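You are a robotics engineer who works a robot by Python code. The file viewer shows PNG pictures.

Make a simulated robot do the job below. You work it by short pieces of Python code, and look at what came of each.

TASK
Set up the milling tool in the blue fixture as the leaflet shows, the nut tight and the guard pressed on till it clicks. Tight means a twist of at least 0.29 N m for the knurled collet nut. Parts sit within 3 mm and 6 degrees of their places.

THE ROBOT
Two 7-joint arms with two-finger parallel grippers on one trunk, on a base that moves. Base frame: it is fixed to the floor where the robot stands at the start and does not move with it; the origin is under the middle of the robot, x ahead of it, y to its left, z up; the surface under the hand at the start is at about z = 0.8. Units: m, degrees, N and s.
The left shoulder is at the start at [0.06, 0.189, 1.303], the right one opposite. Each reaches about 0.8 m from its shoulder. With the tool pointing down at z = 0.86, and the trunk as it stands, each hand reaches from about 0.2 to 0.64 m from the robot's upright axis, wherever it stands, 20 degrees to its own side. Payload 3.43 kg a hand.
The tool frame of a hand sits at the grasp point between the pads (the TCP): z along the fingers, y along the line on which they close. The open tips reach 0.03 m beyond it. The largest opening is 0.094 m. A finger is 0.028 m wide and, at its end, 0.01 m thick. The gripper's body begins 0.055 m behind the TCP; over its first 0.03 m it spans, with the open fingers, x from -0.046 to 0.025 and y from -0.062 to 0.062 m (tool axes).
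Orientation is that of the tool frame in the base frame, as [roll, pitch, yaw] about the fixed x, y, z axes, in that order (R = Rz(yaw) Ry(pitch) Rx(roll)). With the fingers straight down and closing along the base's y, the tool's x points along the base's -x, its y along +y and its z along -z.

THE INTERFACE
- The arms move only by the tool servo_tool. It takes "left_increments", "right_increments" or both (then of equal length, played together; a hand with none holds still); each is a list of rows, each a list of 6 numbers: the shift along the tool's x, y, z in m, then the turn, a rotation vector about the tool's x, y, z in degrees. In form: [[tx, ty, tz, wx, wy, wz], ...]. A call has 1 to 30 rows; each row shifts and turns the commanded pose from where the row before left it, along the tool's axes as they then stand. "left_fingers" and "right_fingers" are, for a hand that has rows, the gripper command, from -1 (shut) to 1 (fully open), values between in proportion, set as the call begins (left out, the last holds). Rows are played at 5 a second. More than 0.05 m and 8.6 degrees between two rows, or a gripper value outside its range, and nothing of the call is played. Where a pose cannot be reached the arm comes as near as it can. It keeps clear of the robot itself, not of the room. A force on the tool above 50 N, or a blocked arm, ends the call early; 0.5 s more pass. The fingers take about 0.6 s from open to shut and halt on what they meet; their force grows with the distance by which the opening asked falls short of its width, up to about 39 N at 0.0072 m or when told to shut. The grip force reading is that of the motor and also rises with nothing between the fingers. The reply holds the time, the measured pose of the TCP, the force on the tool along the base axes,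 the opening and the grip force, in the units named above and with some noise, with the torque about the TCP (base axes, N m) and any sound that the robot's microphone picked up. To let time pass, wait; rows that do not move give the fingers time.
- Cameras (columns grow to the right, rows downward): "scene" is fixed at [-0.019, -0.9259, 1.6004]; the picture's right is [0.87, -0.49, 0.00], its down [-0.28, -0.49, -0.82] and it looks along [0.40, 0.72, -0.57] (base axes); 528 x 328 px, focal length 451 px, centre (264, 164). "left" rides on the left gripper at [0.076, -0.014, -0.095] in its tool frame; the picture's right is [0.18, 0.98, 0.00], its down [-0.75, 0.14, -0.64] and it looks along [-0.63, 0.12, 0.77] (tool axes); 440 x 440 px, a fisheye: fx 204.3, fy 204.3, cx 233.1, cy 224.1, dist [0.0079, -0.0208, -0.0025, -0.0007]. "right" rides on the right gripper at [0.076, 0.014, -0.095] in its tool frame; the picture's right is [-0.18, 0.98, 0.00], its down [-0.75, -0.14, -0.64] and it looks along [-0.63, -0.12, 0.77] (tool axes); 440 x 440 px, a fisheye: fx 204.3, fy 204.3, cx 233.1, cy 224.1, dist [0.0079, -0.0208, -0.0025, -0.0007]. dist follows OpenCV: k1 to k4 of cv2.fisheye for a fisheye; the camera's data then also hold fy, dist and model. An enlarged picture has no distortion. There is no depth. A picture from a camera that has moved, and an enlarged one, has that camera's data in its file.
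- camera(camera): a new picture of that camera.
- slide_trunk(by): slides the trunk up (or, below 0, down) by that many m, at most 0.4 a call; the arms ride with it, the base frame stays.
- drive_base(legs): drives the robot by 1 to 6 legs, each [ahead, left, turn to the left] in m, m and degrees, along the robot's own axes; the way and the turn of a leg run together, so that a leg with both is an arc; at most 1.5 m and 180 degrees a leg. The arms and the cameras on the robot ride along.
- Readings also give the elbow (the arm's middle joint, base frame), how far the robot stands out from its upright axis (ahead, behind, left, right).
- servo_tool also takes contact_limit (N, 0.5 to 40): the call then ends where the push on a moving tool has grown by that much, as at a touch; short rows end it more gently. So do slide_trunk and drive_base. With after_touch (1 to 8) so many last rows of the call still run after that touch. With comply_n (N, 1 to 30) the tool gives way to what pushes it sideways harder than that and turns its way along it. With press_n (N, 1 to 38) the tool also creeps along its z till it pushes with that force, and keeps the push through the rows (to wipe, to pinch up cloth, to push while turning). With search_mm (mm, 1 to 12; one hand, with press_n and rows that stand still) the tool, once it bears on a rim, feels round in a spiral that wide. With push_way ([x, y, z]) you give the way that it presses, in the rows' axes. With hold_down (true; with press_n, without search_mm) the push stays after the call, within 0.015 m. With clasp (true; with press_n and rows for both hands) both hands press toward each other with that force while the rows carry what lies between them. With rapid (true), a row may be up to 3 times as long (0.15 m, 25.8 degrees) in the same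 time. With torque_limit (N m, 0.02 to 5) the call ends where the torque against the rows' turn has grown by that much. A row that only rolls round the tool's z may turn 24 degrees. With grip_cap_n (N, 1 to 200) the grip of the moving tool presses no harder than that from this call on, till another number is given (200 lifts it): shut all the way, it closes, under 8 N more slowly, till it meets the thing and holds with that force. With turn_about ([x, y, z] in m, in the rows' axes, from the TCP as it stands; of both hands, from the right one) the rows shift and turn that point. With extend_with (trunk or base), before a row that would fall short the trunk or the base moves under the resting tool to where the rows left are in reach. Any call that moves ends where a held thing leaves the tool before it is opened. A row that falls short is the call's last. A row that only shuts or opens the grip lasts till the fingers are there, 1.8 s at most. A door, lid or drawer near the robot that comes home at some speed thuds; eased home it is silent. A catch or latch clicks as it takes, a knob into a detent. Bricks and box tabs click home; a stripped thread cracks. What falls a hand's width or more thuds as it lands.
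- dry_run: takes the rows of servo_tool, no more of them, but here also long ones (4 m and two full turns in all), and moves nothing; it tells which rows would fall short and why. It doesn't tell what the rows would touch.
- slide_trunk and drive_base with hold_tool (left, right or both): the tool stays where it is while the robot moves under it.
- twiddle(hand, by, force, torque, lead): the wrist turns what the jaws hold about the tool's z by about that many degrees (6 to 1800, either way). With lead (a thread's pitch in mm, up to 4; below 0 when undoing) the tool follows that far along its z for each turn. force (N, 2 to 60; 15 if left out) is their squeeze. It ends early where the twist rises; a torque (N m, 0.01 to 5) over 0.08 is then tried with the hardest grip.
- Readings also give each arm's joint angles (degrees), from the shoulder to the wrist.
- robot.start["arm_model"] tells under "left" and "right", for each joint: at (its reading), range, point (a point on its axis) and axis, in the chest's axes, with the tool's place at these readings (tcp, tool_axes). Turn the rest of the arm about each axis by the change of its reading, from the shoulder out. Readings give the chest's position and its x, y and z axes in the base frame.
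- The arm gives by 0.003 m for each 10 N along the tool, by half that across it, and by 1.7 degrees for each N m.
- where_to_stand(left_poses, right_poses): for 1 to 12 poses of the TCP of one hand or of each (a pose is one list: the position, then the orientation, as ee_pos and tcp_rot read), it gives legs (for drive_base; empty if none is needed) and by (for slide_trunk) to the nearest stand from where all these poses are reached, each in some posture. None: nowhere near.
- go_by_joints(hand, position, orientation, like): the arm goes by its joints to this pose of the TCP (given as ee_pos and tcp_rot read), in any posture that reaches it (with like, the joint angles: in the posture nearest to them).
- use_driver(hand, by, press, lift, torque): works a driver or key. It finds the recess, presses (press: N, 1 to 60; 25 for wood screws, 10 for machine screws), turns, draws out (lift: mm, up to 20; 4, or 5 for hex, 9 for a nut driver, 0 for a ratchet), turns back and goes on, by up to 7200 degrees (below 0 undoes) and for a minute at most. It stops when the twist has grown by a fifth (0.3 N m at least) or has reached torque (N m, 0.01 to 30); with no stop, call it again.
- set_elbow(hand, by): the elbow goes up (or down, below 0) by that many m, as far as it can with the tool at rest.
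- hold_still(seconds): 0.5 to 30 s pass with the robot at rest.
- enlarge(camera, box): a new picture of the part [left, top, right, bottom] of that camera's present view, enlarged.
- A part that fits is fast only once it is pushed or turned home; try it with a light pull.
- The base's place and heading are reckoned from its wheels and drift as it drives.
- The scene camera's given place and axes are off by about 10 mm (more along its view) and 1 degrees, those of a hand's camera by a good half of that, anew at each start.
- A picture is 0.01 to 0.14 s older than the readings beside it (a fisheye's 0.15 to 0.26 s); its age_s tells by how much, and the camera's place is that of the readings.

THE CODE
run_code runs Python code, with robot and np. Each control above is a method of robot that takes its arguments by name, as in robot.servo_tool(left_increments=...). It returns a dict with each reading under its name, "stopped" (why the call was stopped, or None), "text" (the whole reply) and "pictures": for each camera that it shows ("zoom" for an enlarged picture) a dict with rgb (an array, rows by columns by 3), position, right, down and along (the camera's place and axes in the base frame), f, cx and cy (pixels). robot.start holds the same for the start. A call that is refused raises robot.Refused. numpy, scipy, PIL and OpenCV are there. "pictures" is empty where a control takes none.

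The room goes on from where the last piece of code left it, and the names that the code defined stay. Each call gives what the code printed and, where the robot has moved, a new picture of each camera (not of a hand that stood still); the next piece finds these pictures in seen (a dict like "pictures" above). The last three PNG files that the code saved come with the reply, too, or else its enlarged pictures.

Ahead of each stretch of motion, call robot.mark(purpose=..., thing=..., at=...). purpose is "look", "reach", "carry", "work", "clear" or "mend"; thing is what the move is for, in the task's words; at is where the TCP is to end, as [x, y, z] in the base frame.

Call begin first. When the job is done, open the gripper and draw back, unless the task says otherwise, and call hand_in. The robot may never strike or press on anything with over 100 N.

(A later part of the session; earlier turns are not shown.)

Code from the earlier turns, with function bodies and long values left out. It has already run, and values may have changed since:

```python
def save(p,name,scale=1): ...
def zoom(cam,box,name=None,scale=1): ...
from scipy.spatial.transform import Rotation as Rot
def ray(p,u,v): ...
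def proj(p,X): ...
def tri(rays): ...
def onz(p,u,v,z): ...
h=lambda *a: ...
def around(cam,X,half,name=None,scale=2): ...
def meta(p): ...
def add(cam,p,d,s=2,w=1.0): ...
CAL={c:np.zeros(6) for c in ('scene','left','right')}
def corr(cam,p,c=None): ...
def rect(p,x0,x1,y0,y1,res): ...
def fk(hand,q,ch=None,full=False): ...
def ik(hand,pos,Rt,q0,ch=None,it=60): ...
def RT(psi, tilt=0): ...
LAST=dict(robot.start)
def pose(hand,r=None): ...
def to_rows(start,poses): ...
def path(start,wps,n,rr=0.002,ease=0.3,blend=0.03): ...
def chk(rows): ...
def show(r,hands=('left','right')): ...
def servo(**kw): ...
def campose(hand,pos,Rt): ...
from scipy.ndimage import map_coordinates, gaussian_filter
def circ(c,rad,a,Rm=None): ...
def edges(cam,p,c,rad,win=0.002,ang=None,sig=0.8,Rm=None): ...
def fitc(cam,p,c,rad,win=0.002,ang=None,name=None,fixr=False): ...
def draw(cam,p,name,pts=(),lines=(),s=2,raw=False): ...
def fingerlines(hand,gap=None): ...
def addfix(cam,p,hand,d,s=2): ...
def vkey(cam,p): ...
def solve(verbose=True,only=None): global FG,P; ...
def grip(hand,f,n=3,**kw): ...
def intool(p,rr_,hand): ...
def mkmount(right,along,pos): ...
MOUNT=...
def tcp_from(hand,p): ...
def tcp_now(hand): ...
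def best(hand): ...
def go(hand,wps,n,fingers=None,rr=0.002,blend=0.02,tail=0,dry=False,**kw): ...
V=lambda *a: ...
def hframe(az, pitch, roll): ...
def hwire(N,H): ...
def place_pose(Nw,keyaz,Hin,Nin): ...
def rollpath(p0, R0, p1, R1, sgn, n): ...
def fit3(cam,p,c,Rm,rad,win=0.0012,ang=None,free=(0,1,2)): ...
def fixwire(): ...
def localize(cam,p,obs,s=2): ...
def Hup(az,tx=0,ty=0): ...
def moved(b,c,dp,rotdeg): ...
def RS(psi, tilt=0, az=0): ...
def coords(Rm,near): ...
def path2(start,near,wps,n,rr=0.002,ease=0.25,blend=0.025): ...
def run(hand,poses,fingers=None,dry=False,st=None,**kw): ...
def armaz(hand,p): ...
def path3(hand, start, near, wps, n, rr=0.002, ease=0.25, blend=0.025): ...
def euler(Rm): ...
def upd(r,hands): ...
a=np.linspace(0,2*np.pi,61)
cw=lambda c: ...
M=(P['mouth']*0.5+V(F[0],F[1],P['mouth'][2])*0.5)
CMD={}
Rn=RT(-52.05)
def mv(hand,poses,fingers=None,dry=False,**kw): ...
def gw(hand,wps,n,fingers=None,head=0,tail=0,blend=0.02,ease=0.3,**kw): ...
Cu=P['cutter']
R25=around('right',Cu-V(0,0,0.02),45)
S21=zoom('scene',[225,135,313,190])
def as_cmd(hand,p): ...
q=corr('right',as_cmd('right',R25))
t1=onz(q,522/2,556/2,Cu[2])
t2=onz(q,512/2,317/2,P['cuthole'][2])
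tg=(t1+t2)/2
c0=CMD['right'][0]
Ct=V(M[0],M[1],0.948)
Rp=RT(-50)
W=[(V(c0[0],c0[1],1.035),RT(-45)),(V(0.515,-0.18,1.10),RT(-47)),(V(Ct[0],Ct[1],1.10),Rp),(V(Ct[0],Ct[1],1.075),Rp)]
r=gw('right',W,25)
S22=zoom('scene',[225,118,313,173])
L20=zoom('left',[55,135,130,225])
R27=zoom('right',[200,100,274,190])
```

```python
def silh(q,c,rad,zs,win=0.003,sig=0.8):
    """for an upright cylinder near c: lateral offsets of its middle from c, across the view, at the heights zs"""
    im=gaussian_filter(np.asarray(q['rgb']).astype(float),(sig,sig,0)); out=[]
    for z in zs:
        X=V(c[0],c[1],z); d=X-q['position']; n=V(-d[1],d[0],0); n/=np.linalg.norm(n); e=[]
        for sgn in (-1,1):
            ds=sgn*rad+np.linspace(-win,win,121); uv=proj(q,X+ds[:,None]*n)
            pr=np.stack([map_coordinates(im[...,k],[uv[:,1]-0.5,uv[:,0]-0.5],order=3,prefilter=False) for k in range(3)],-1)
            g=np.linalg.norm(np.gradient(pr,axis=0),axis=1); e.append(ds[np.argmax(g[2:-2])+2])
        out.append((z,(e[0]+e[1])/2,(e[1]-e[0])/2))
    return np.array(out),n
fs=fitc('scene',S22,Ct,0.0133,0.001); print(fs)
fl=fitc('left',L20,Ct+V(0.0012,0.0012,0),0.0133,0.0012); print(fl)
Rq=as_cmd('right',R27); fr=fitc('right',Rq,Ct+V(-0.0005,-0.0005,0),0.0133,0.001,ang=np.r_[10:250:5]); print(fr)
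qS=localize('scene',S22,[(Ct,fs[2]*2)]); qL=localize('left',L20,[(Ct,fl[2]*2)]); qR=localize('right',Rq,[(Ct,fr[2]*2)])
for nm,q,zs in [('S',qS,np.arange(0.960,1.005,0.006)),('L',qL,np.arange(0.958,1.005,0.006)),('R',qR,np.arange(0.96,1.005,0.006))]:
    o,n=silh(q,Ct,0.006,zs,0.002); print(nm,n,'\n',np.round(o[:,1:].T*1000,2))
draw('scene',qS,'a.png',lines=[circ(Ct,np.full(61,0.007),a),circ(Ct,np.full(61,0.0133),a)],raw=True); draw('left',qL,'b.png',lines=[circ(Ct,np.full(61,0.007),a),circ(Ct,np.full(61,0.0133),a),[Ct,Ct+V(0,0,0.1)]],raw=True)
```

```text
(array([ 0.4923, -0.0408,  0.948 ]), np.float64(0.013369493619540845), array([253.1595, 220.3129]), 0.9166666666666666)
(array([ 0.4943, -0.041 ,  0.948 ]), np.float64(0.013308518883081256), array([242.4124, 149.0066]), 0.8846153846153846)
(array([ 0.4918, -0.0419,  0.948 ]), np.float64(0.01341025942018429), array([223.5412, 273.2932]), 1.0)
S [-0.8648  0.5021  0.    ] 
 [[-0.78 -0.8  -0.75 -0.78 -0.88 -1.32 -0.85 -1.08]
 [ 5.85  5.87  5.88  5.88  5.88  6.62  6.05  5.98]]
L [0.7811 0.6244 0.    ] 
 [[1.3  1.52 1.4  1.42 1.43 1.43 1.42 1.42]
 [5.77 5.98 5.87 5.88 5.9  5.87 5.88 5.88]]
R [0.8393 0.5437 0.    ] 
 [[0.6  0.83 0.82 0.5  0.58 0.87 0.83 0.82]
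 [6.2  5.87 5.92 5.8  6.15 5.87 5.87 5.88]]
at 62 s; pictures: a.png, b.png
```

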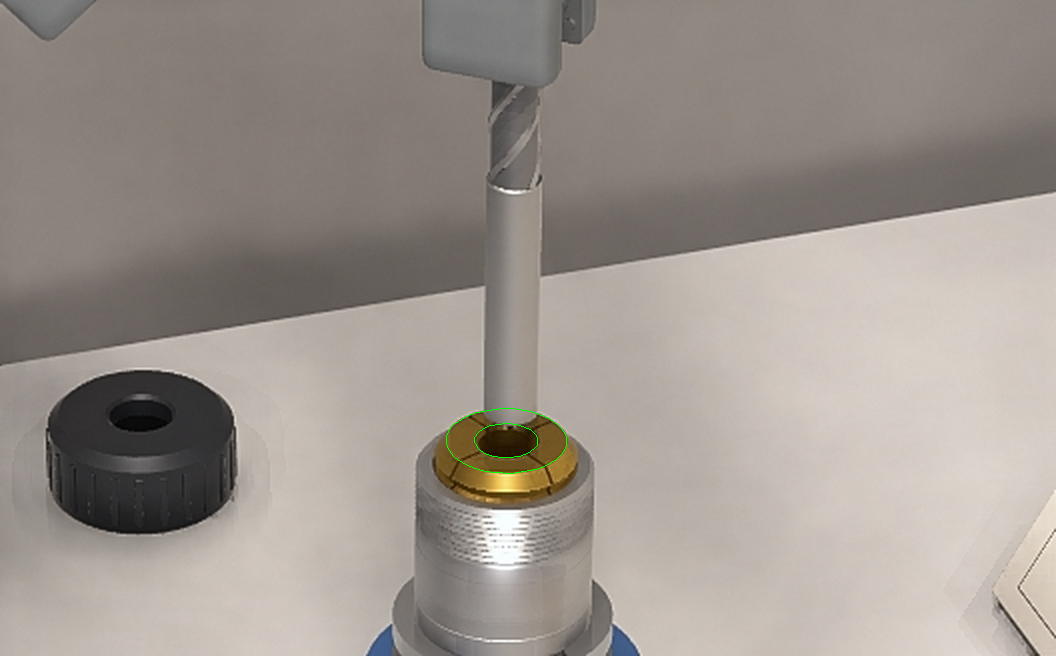

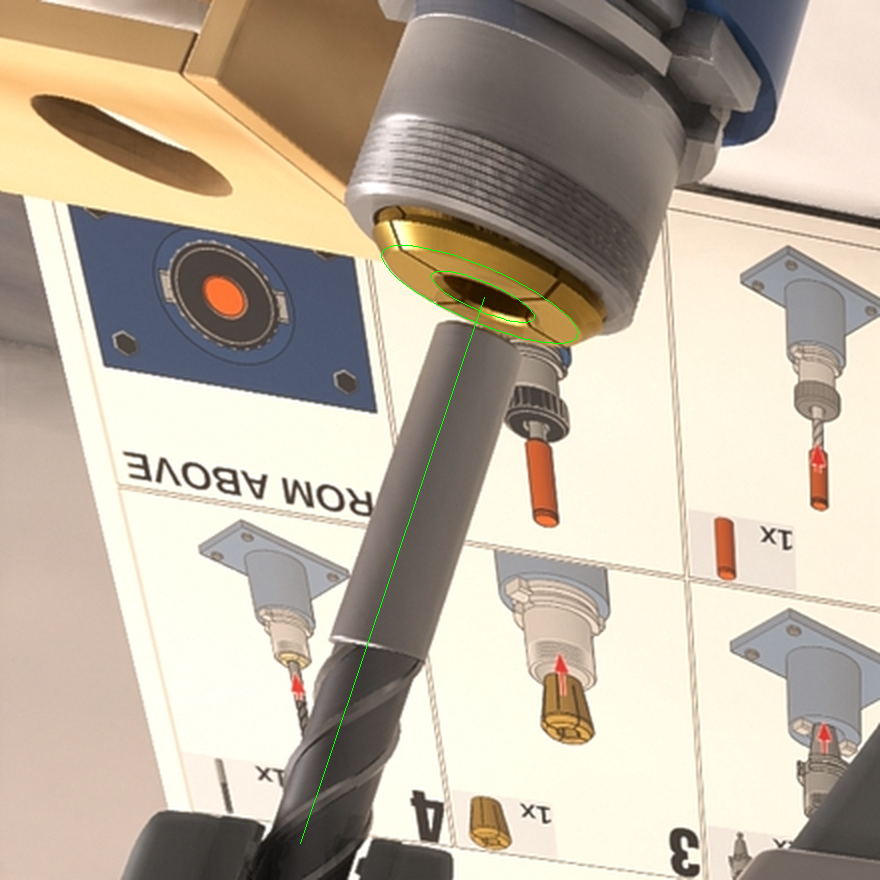

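```python
c0,R0=CMD['right']; c1=c0+V(-0.0011,-0.00035,0)
ps=[(c1+V(0,0,-0.002),R0),(c1+V(0,0,-0.005),R0)]+[(c1+V(0,0,-z),R0) for z in np.arange(0.009,0.058,0.004)]
r=mv('right',ps,contact_limit=6)
print('down',(CMD['right'][0]-c1)*1000)
S23=zoom('scene',[225,118,313,173],'a.png',2)
L21=zoom('left',[55,135,130,225],'b.png',2)
```

```text
t 65.6 stopped: stopped in row 15 (right hand): the force on the tool changed by as much as was asked; the commanded pose now lies on the row's line, as far along as the tool got
right [0.4898, -0.0401, 1.0286] [179.8, 0.2, 130.2] F [-0.1, 0.6, 1.3] T [0.05, -0.09, 0.04] gap 0.011 39.3 q [-19.2, 43.7, 29.0, 73.1, -0.3, 33.9, 69.2]
  > right joints allow a turn about the tool's z of: [100.0, -240.0]
  > stopped in row 15 (right hand): the force on the tool changed by as much as was asked; the commanded pose now lies on the row's line, as far along as the tool got
   cmd [ 0.4891 -0.042   1.0278] reading-cmd mm [1.1 2.3 0.6] rot [0. 0. 0.]
down [ -1.9735  -0.5496 -47.1544]
at 66 s; pictures: scene, right, a.png, b.png
```

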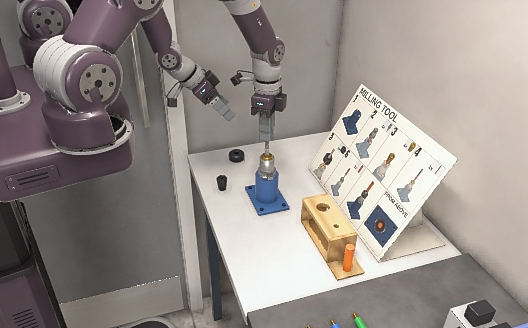

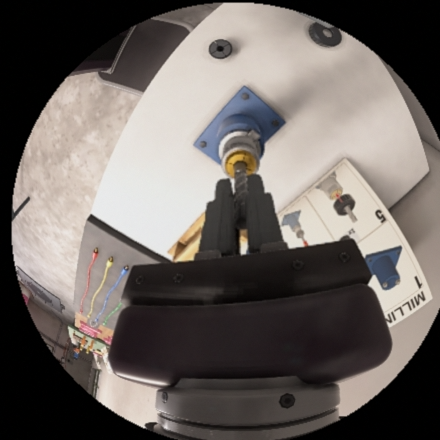

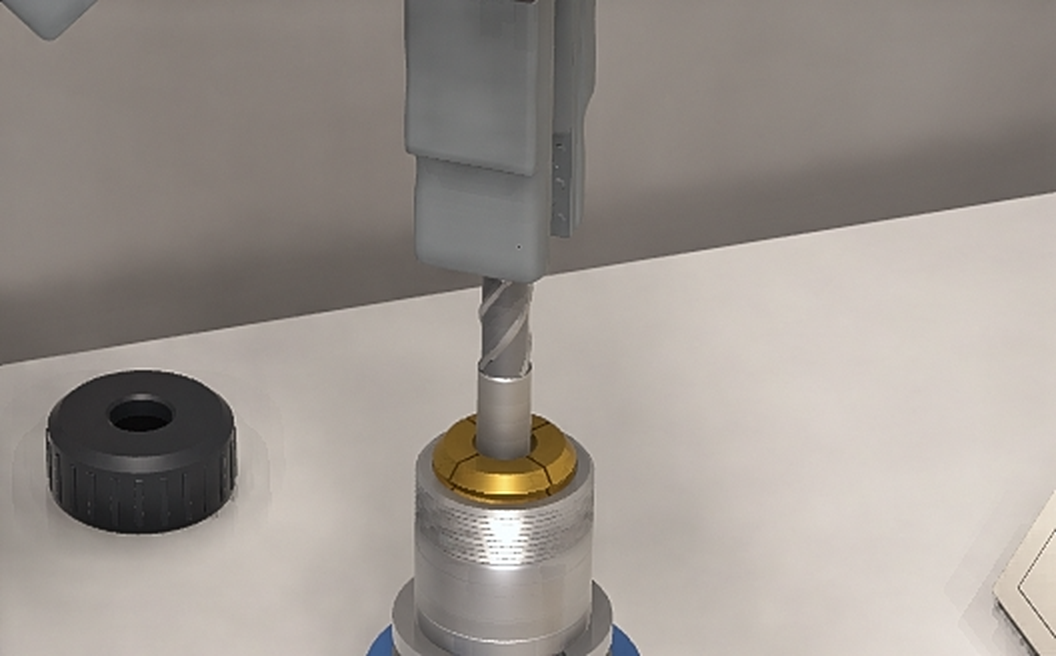

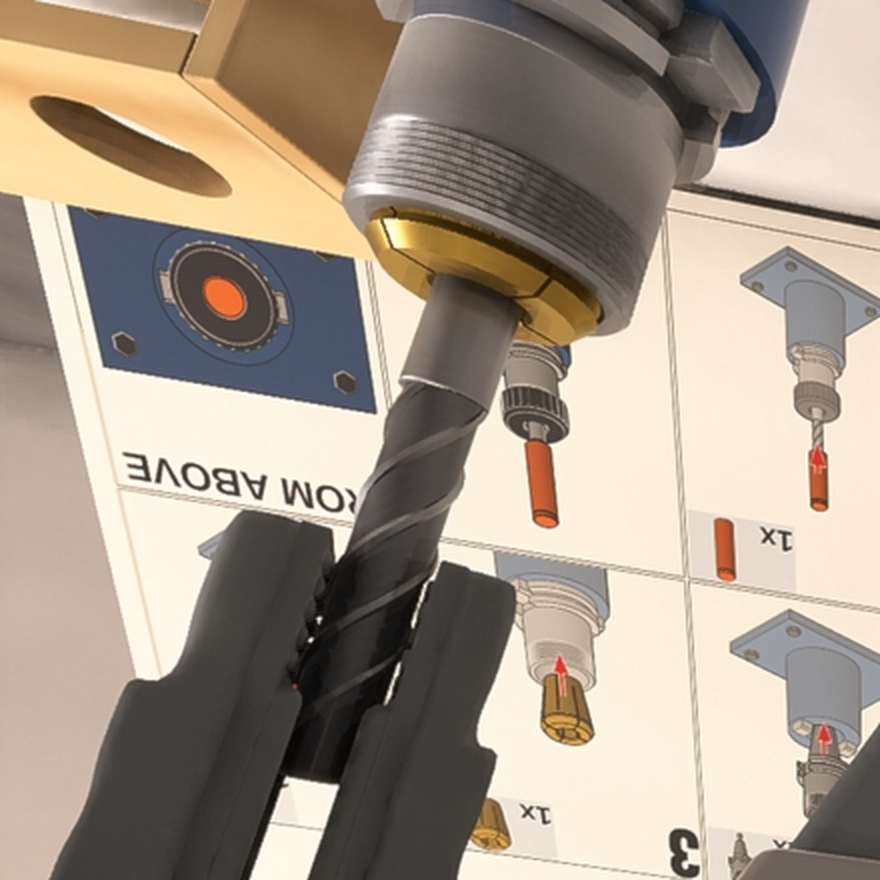

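```python
def true_tcp(hand,q):
    """TCP pose from a refined (calibrated) camera pose"""
    Rc=np.array([q['right'],q['down'],q['along']]).T@Rot.from_rotvec(CAL[hand][3:]).as_matrix().T
    t,Mm=MOUNT[hand]; R0=Rc@Mm.T; return np.array(q['position'])-Rc@CAL[hand][:3]-R0@t,R0
print(true_tcp('left',qL)[0],best('left')[0],coords(true_tcp('left',qL)[1],0),coords(best('left')[1],0))
CMD['left']=((true_tcp('left',qL)[0]+best('left')[0])/2,RT(-12,-40))
CMD['right']=(V(c1[0],c1[1],1.0280),RT(-50))
NUTin=V(0.004,0,0.030)+0.0146*V(-np.sin(np.radians(40)),0,-np.cos(np.radians(40)))   # top centre of the nut, tool axes
Nt=P['nut']; RgL=RT(-12,-40); PgL=Nt-RgL@NUTin; PpreL=PgL+V(-0.012,0.002,0.04); print(PgL,NUTin)
Gd=P['guard']; c0=CMD['right'][0]
WR=[(c0+V(0,0,0.06),RT(-52)),(V(0.512,-0.25,1.06),RT(-88)),(V(Gd[0],Gd[1],0.99),RT(-100.8)),(V(Gd[0],Gd[1],0.935),RT(-100.8))]
psR=[CMD['right']]*3+path(CMD['right'],WR,22,blend=0.018)
psL=[CMD['left']]*7+path(CMD['left'],[(PpreL,RgL)],18)
rR=to_rows(CMD['right'],psR); rL=to_rows(CMD['left'],psL); print(chk(rR),chk(rL))
d=robot.dry_run(left_increments=rL,right_increments=rR)['text']; print(d); assert 'every row' in d
print([np.round(p[0]-c0,3) for p in psR[3:11]])
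robot.mark(purpose='reach',thing='collet nut (left hand); the right hand lets go of the cutter and waits over the guard',at=[float(x) for x in PgL])
r=servo(left_increments=rL,right_increments=rR,right_fingers=-0.1,left_fingers=0.55)
if r['stopped'] is None: CMD['right']=psR[-1]; CMD['left']=psL[-1]
L22=around('left',Nt,50); draw('left',as_cmd('left',L22),'a.png',lines=[circ(Nt,np.full(61,0.008),a),circ(Nt-V(0,0,0.002),np.full(61,0.025),a),circ(Nt-V(0,0,0.023),np.full(61,0.025),a)])
S24=zoom('scene',[205,118,313,185]); draw('scene',S24,'b.png',lines=[[Ct,Ct+V(0,0,0.088)]])
R28=around('right',Gd,40); draw('right',as_cmd('right',R28),'c.png',lines=[circ(Gd,np.full(61,0.0095),a)])
```

```text
[0.4531 0.1491 1.0226] [0.4531 0.1505 1.0221] (np.float64(-12.091181967719324), np.float64(39.924249543828054), np.float64(-12.380026442432328)) (np.float64(-11.94253250813784), np.float64(39.89205016459726), np.float64(-12.254318464987346))
[0.4961 0.1907 0.8348] [-0.0054  0.      0.0188]
(np.float64(0.0294), np.float64(4.82)) (np.float64(0.0121), np.float64(0.0))
every row is in reach
[array([-0.   ,  0.   ,  0.004]), array([-0.   ,  0.   ,  0.013]), array([-0.   ,  0.   ,  0.025]), array([ 0.   , -0.   ,  0.042]), array([ 0.001, -0.006,  0.056]), array([ 0.003, -0.027,  0.056]), array([ 0.005, -0.054,  0.053]), array([ 0.008, -0.082,  0.049])]
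t 72.1 stopped: None
left [0.4845, 0.1923, 0.8743] [-179.7, 39.8, 168.2] F [-0.4, 0.1, -0.2] T [0.02, 0.0, -0.03] gap 0.0731 0.1 q [6.1, 48.8, 77.8, 46.2, -21.9, -33.1, 4.6]
right [0.5255, -0.3641, 0.937] [179.6, 0.3, 79.7] F [0.5, 0.1, -0.1] T [0.02, 0.0, 0.0] gap 0.0419 0.1 q [20.7, 66.3, 24.6, 52.8, -0.2, 35.7, 79.9]
  > left joints allow a turn about the tool's z of: [180.0, -170.0]
  > right joints allow a turn about the tool's z of: [90.0, -250.0]
at 72 s; pictures: scene, right, left, a.png, b.png, c.png
```

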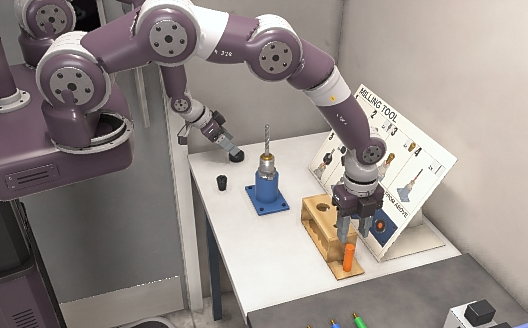

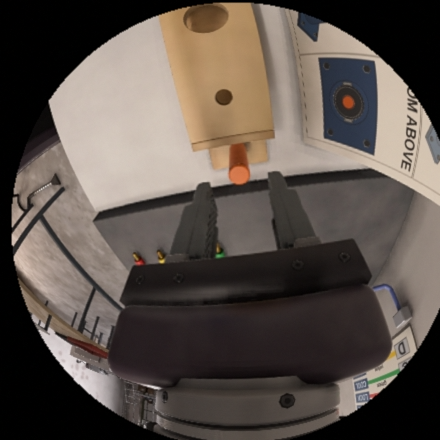

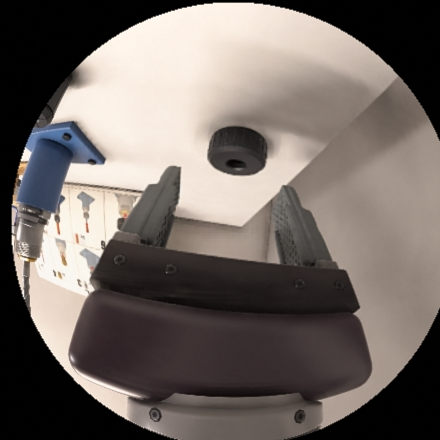

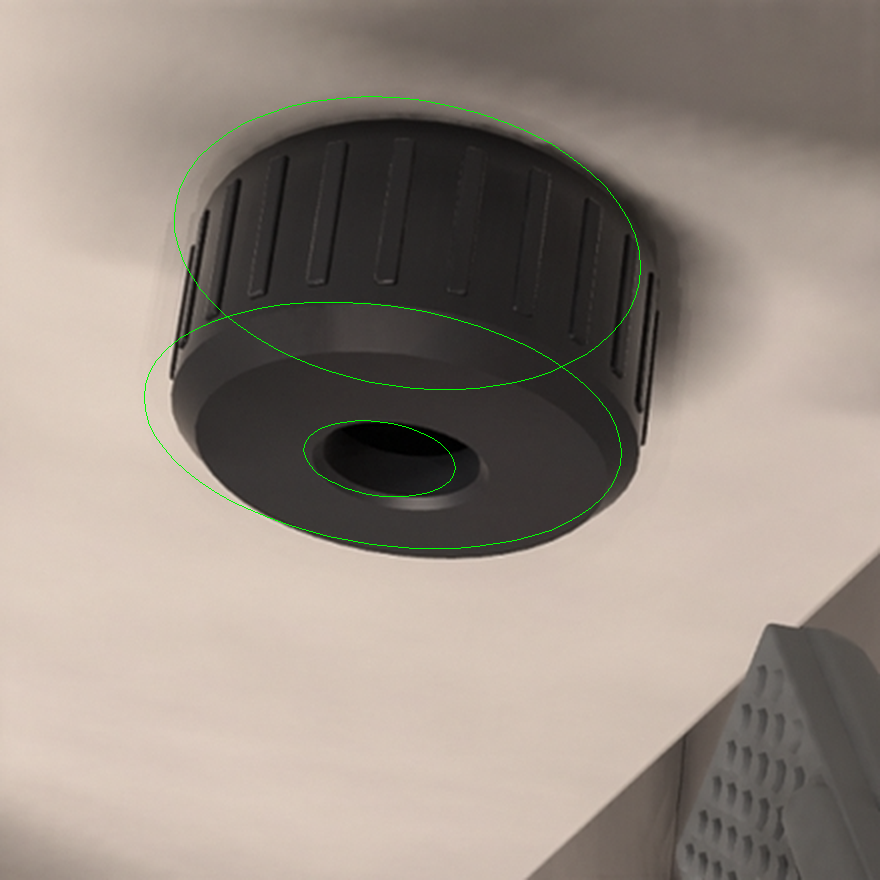

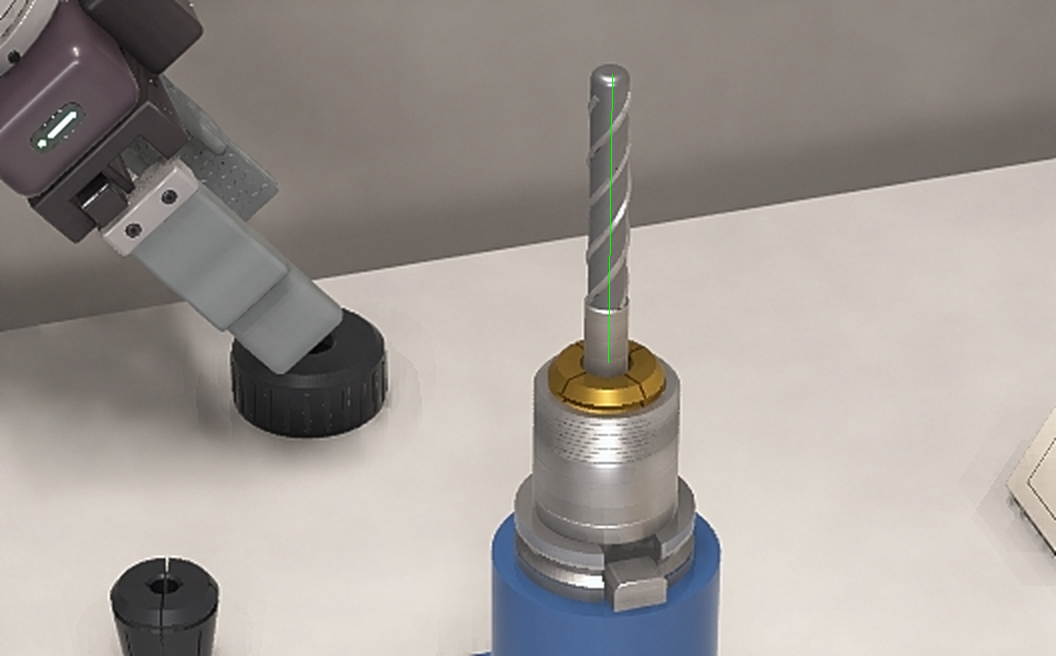

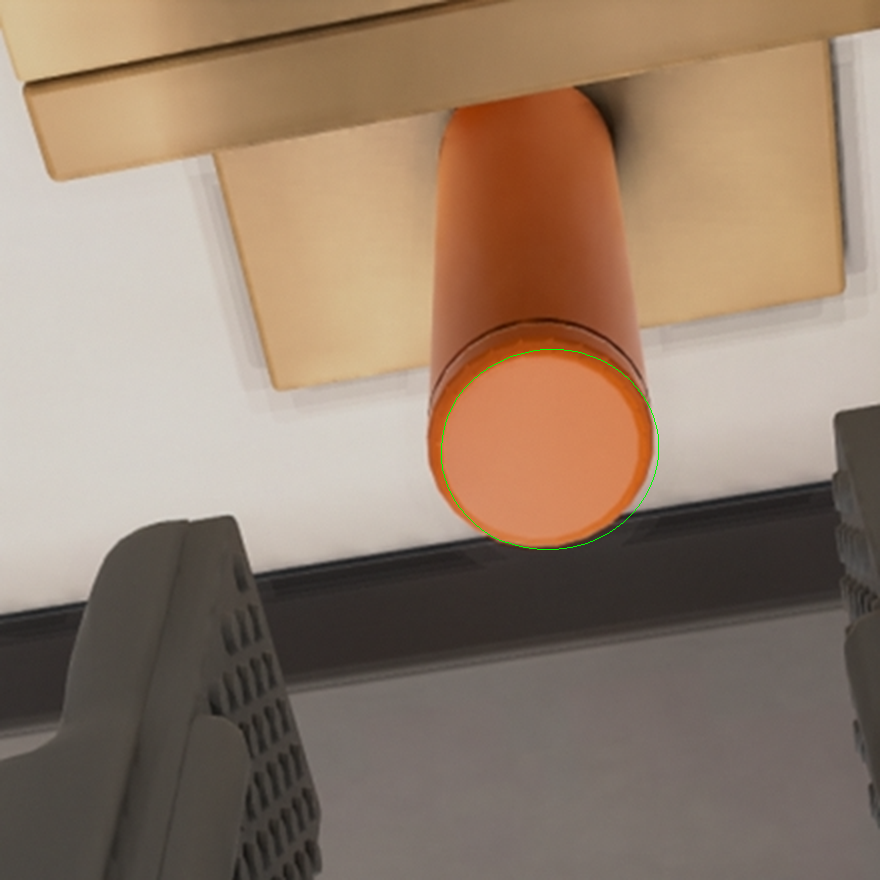

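```python
f=fitc('scene',S21,Nt-V(0,0,0.0),0.0215,0.002,name='a.png'); print(f)
Lq=as_cmd('left',L22)
f2=fitc('left',Lq,Nt+V(0.0005,0.0025,0),0.0215,0.0015,name='b.png'); print(f2)
add('left',L22,dict(nut=f2[2]),s=1,w=1.5); add('scene',S21,dict(nut=f[2]),s=1,w=1.5)
L23=zoom('left',[25,110,115,185]); draw('left',as_cmd('left',L23),'c.png',pts=[P[k] for k in ('boltFL','boltBL','boltFR')])
```

```text
(array([0.512 , 0.1871, 0.8238]), np.float64(0.021713658642601965), array([ 70.2788, 105.2064]), 0.8518518518518519)
(array([0.5132, 0.1895, 0.8238]), np.float64(0.02177949778150434), array([200.2971, 234.0316]), 0.9824561403508771)
at 72 s; pictures: a.png, b.png, c.png
```

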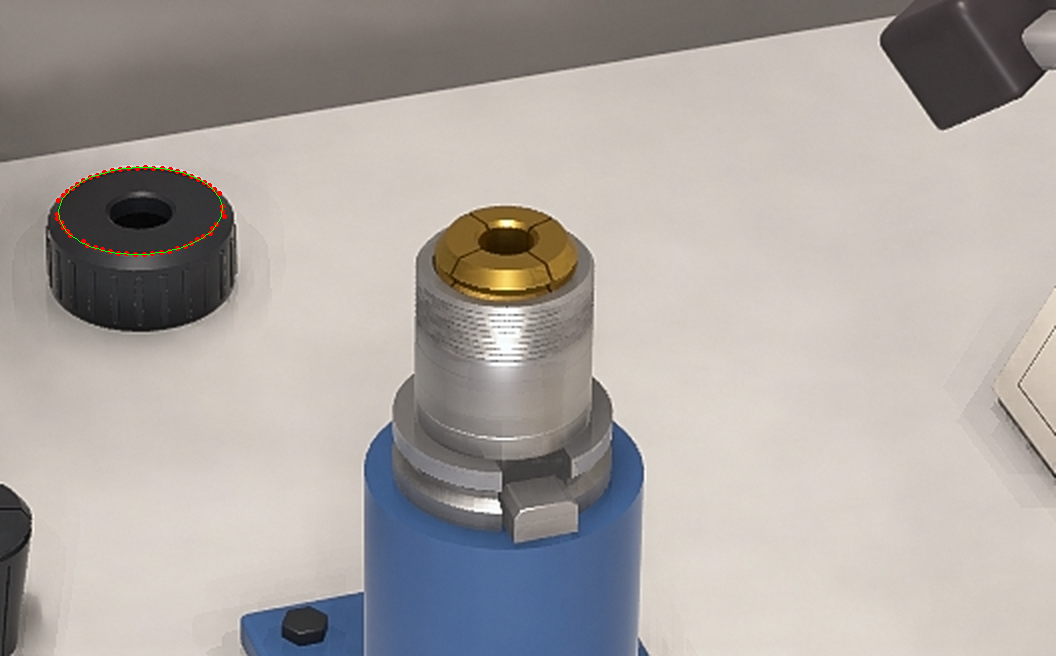

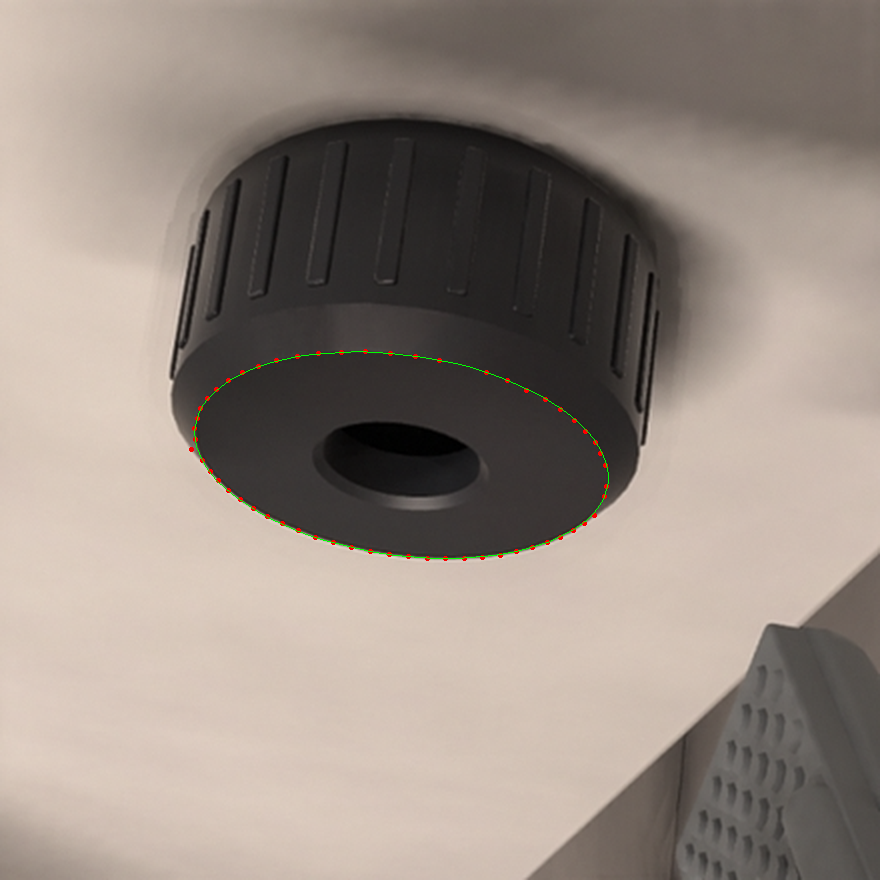

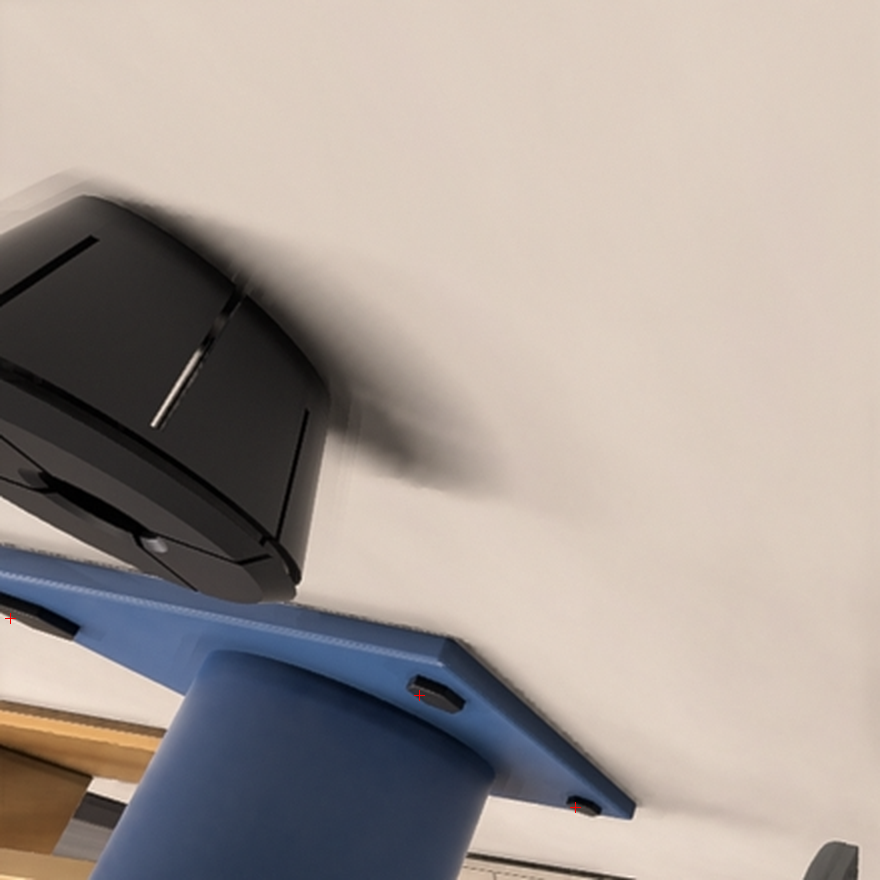

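```python
CMD['left']=(CMD['left'][0]-(f2[0]-Nt),CMD['left'][1])
r=gw('left',[(PgL+V(0,0,0.0003),RgL)],6)
assert r['stopped'] is None
r=grip('left',-1,3)
L24=zoom('left',[175,140,305,260]); Lq=as_cmd('left',L24); draw('left',Lq,'a.png',lines=[circ(Nt,np.full(61,0.0217),a),circ(Nt-V(0,0,0.003),np.full(61,0.0247),a),circ(Nt-V(0,0,0.022),np.full(61,0.0247),a)])
S25=zoom('scene',[185,125,273,180],'b.png',2)
```

```text
t 73.5 stopped: None
left [0.4964, 0.1919, 0.836] [-179.6, 40.0, 168.1] F [1.3, -0.1, -0.1] T [0.04, -0.01, 0.0] gap 0.0731 0.0 q [5.9, 61.7, 71.2, 38.5, -22.5, -31.8, 5.6]
  > left joints allow a turn about the tool's z of: [190.0, -170.0]
   cmd [0.4961 0.1907 0.8351] reading-cmd mm [0.  0.5 1.1] rot [-0.27  0.12 -0.09]
t 74.5 stopped: None
left [0.4962, 0.1921, 0.8363] [-179.6, 39.7, 168.1] F [-0.8, -1.0, 0.4] T [-0.05, 0.01, -0.02] gap 0.0498 38.6 q [5.9, 61.5, 71.1, 38.6, -22.6, -31.7, 5.6]
  > left joints allow a turn about the tool's z of: [190.0, -170.0]
at 75 s; pictures: scene, left, a.png, b.png
```

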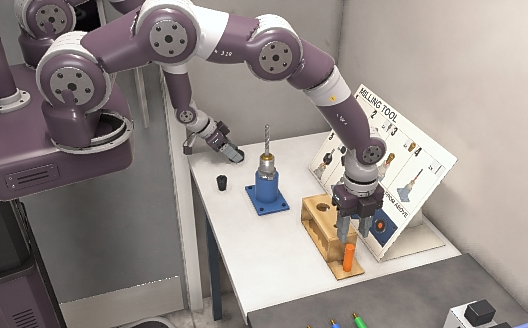

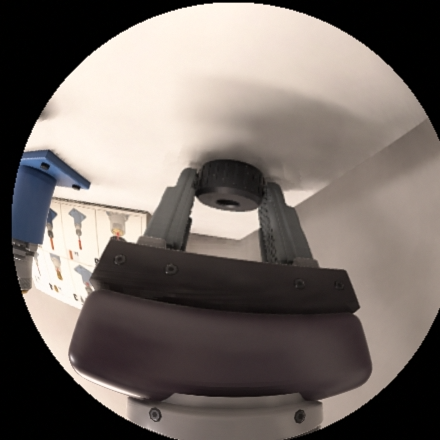

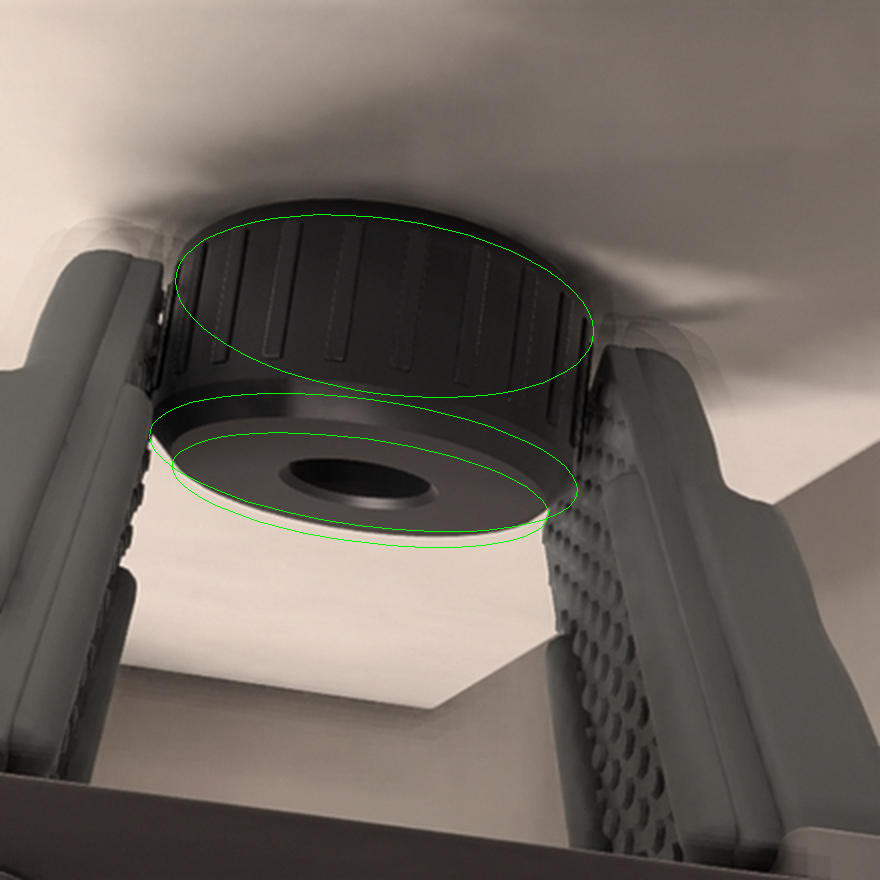

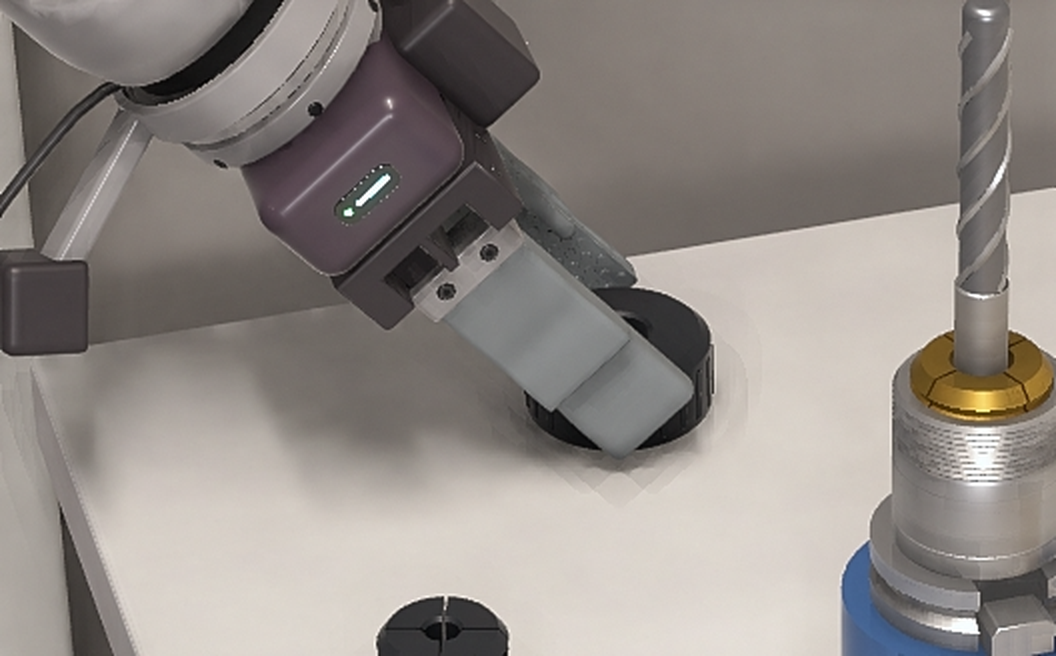

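```python
UPin=RT(0,-40).T@V(0,0,1)
c,ok=fit3('left',Lq,Nt-V(0,0,0.0013),np.eye(3),0.02175,0.001); p0,R0=CMD['left']; print(c-Nt,ok,R0.T@(c-p0),NUTin)
NUTin=R0.T@(c-p0)
qS=localize('scene',S24,[(Ct,fitc('scene',S24,Ct,0.0133,0.001,ang=np.r_[100:380:5])[2]*2)])
o,n=silh(qS,Ct,0.0052,[1.029,1.030,1.031,1.032],0.0015); print(o*1000); o,n=silh(qS,Ct,0.0059,[0.955,0.958,0.961],0.0015); print(o*1000)
def nutpose(c,psi): R_=RT(psi,-40); return np.array(c)-R_@NUTin,R_
AX=V(Ct[0],Ct[1],0)
W=[nutpose(Nt+V(-0.003,-0.005,0.06),-12),nutpose(V(0.498,0.08,1.06),-6),nutpose(AX+V(0,0.01,1.085),0),nutpose(AX+V(0,0,1.066),0)]
ps=path(CMD['left'],W,22,blend=0.015)
print(np.array([p+R_@NUTin for p,R_ in ps[10:]]))
seq=ps[1::3]+[ps[-1],nutpose(AX+V(0,0,0.96),0)]+[nutpose(AX+V(0,0,0.955),x) for x in (-20,-40,-60,-80,-100,-115,-80,-40,0,20,40,60)]
print(robot.dry_run(left_increments=to_rows(CMD['left'],seq))['text'])
q=np.array(LAST['left_joint angles'])
for p_,R_ in seq:
    q,e=ik('left',p_,R_,q); _,_,pts,_=fk('left',q,full=True); print('   ',np.round(q).astype(int),round(e,4),'wrist',pts[5],'cam',p_+R_@MOUNT['left'][0])
```

```text
[ 0.0003 -0.0003 -0.0016] 0.6206896551724138 [-0.0044 -0.0002  0.0204] [-0.0054  0.      0.0188]
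[[1029.        0.5875    4.7125]
 [1030.        0.425     4.85  ]
 [1031.        0.375     4.875 ]
 [1032.        0.2       5.    ]]
[[955.      -0.525    6.825 ]
 [958.       0.2625   5.9125]
 [961.       0.2625   5.9125]]
[[ 0.5015  0.1122  1.0045]
 [ 0.5001  0.0995  1.0264]
 [ 0.4987  0.0868  1.0482]
 [ 0.4974  0.0686  1.0624]
 [ 0.4962  0.0444  1.068 ]
 [ 0.4949  0.0207  1.0733]
 [ 0.4939  0.0001  1.078 ]
 [ 0.493  -0.0171  1.0818]
 [ 0.4924 -0.0289  1.0807]
 [ 0.4922 -0.036   1.0756]
 [ 0.4922 -0.0394  1.0693]
 [ 0.4922 -0.0411  1.066 ]]
every row is in reach
    [  5  56  74  42 -22 -32   5] 0.0 wrist [0.3666 0.2173 1.003 ] cam [0.3759 0.201  0.8699]
    [  5  43  78  49 -21 -31   5] 0.0 wrist [0.3643 0.2134 1.0459] cam [0.3736 0.1972 0.9127]
    [ -2  25  83  59 -11 -27   4] 0.0 wrist [0.3596 0.1766 1.1087] cam [0.3694 0.1607 0.9756]
    [-11   8  84  69   5 -21  -2] 0.0 wrist [0.3546 0.1329 1.1744] cam [0.365  0.1172 1.0412]
    [-20   2  75  80  32 -18 -20] 0.0001 wrist [0.3498 0.0828 1.2322] cam [0.3609 0.0676 1.0991]
    [-33  13  56  86  61 -22 -34] 0.0 wrist [0.3456 0.0047 1.2478] cam [ 0.3577 -0.0097  1.1147]
    [-38  20  49  86  72 -25 -39] 0.0 wrist [ 0.3439 -0.0357  1.2455] cam [ 0.3564 -0.0498  1.1124]
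    [-39  22  49  84  71 -25 -38] 0.0002 wrist [ 0.3438 -0.0408  1.2358] cam [ 0.3564 -0.0549  1.1027]
    [-39  37  60  65  59 -28 -24] 0.0 wrist [ 0.3439 -0.0408  1.1299] cam [ 0.3564 -0.0549  0.9967]
    [-31  29  75  57  20 -22 -10] 0.0 wrist [0.3529 0.0098 1.1249] cam [ 0.3599 -0.0076  0.9917]
    [-23  29  76  56 -31 -22  16] 0.0 wrist [0.3787 0.0544 1.1248] cam [0.3793 0.0357 0.9917]
    [-16  39  60  63 -68 -29  28] 0.0 wrist [0.4182 0.0875 1.1248] cam [0.4124 0.0696 0.9917]
    [-12  50  44  63 -98 -37  37] 0.0001 wrist [0.4666 0.105  1.1249] cam [0.4551 0.0903 0.9917]
    [ -10   61   31   57 -121  -49   43] 0.0 wrist [0.5182 0.1049 1.1249] cam [0.5022 0.0951 0.9917]
    [ -11   71   22   48 -134  -60   45] 0.0002 wrist [0.555  0.0933 1.125 ] cam [0.5371 0.0878 0.9917]
    [-12  50  43  64 -98 -37  37] 0.0 wrist [0.4667 0.105  1.1248] cam [0.4551 0.0903 0.9917]
    [-23  30  74  57 -30 -22  15] 0.0 wrist [0.3788 0.0544 1.1249] cam [0.3793 0.0357 0.9917]
    [-39  36  64  61  61 -27 -27] 0.0001 wrist [ 0.3439 -0.0408  1.1249] cam [ 0.3564 -0.0549  0.9917]
    [-44  47  48  63  92 -35 -36] 0.0001 wrist [ 0.3527 -0.0915  1.1249] cam [ 0.3693 -0.1005  0.9917]
    [-45  58  34  58 117 -46 -43] 0.0 wrist [ 0.3785 -0.1362  1.1249] cam [ 0.397  -0.1389  0.9917]
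    [-45  71  22  47 135 -61 -45] 0.0 wrist [ 0.4178 -0.1694  1.1249] cam [ 0.4362 -0.1656  0.9917]
at 75 s; pictures: scene
```

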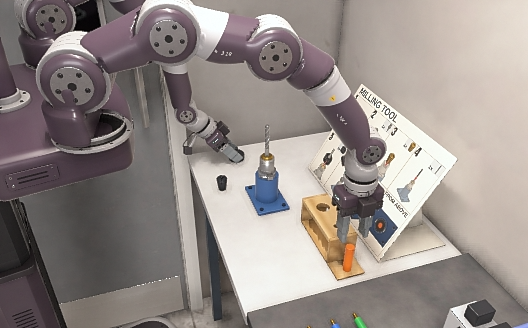

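```python
robot.mark(purpose='carry',thing='collet nut over the cutter onto the holder',at=[float(x) for x in nutpose(AX+V(0,0,0.96),0)[0]])
r=mv('left',ps)
def nutwire(c): return [circ(c,np.full(61,0.02175),a),circ(c,np.full(61,0.009),a),circ(c-V(0,0,0.003),np.full(61,0.0247),a),circ(c-V(0,0,0.022),np.full(61,0.0247),a)]
cN=AX+V(0,0,1.066)
L25=zoom('left',[165,60,315,240]); draw('left',as_cmd('left',L25),'a.png',lines=nutwire(cN)+[[Ct,Ct+V(0,0,0.088)]])
S26=zoom('scene',[222,95,310,150]); draw('scene',S26,'b.png',lines=nutwire(cN)+[[Ct,Ct+V(0,0,0.088)]])
```

```text
t 79.5 stopped: None
left [0.4765, -0.0408, 1.0803] [-180.0, 39.9, 179.5] F [-0.5, -0.3, -1.4] T [0.02, 0.04, 0.0] gap 0.0498 39.1 q [-38.7, 23.6, 48.9, 84.9, 66.6, -25.6, -33.3]
  > left joints allow a turn about the tool's z of: [150.0, -250.0]
   cmd [ 0.4757 -0.0409  1.0788] reading-cmd mm [0.7 0.3 1.2] rot [ 0.03  0.13 -0.51]
at 79 s; pictures: scene, left, a.png, b.png
```

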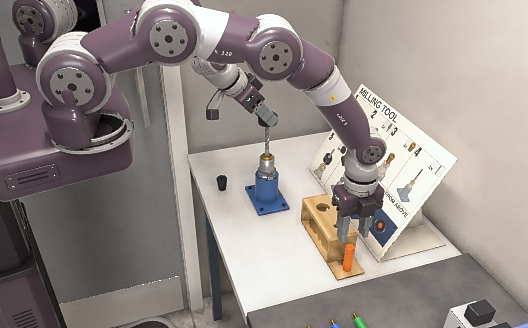

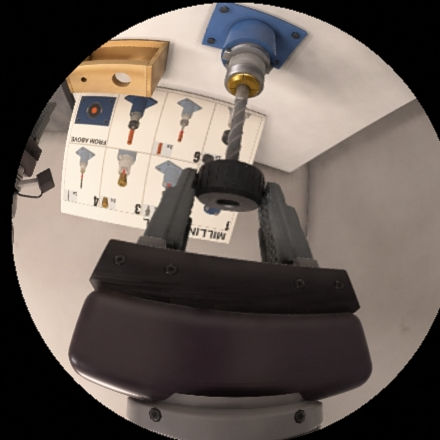

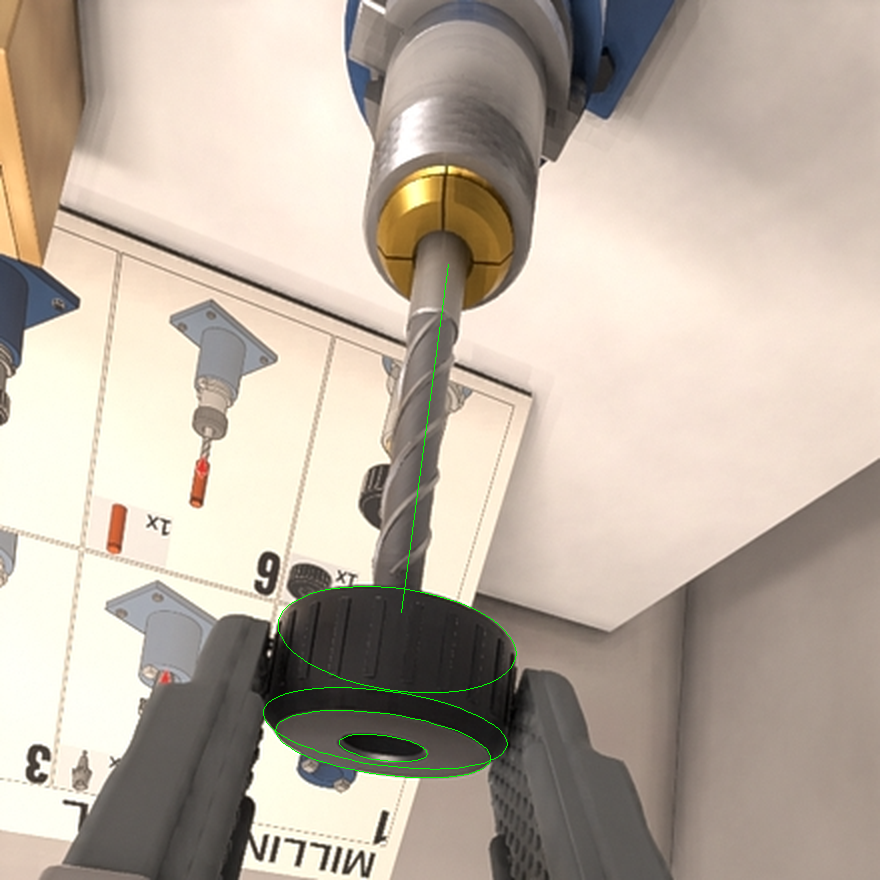

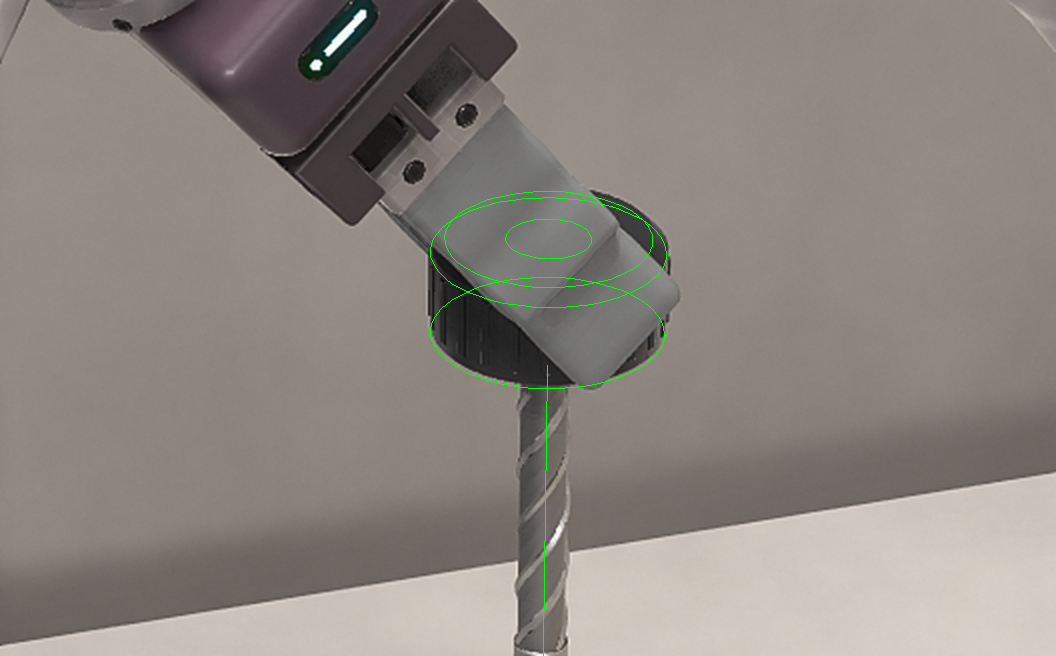

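```python
CMD['left']=(CMD['left'][0]+V(0.0012,0.001,0.0005),CMD['left'][1])
r=gw('left',[nutpose(AX+V(0,0,1.052),0),nutpose(AX+V(0,0,0.970),0)],12,blend=0.005)
cN=AX+V(0,0,0.970)
L26=zoom('left',[165,110,305,270]); draw('left',as_cmd('left',L26),'a.png',lines=nutwire(cN)+[circ(M-V(0,0,0.015),np.full(61,0.02),a)])
S27=zoom('scene',[222,118,310,173]); draw('scene',S27,'b.png',lines=nutwire(cN)+[circ(M-V(0,0,0.015),np.full(61,0.02),a)])
```

```text
t 83.0 stopped: None
left [0.4743, -0.0401, 0.9824] [179.9, 39.7, 179.9] F [-0.6, -0.7, -1.5] T [-0.01, 0.01, 0.01] gap 0.0498 39.2 q [-38.9, 38.2, 56.1, 69.8, 56.1, -29.0, -20.7]
  > left joints allow a turn about the tool's z of: [160.0, -230.0]
   cmd [ 0.4757 -0.0409  0.9828] reading-cmd mm [-1.4  0.5  0.2] rot [ 0.11  0.3  -0.03]
at 83 s; pictures: scene, left, a.png, b.png
```

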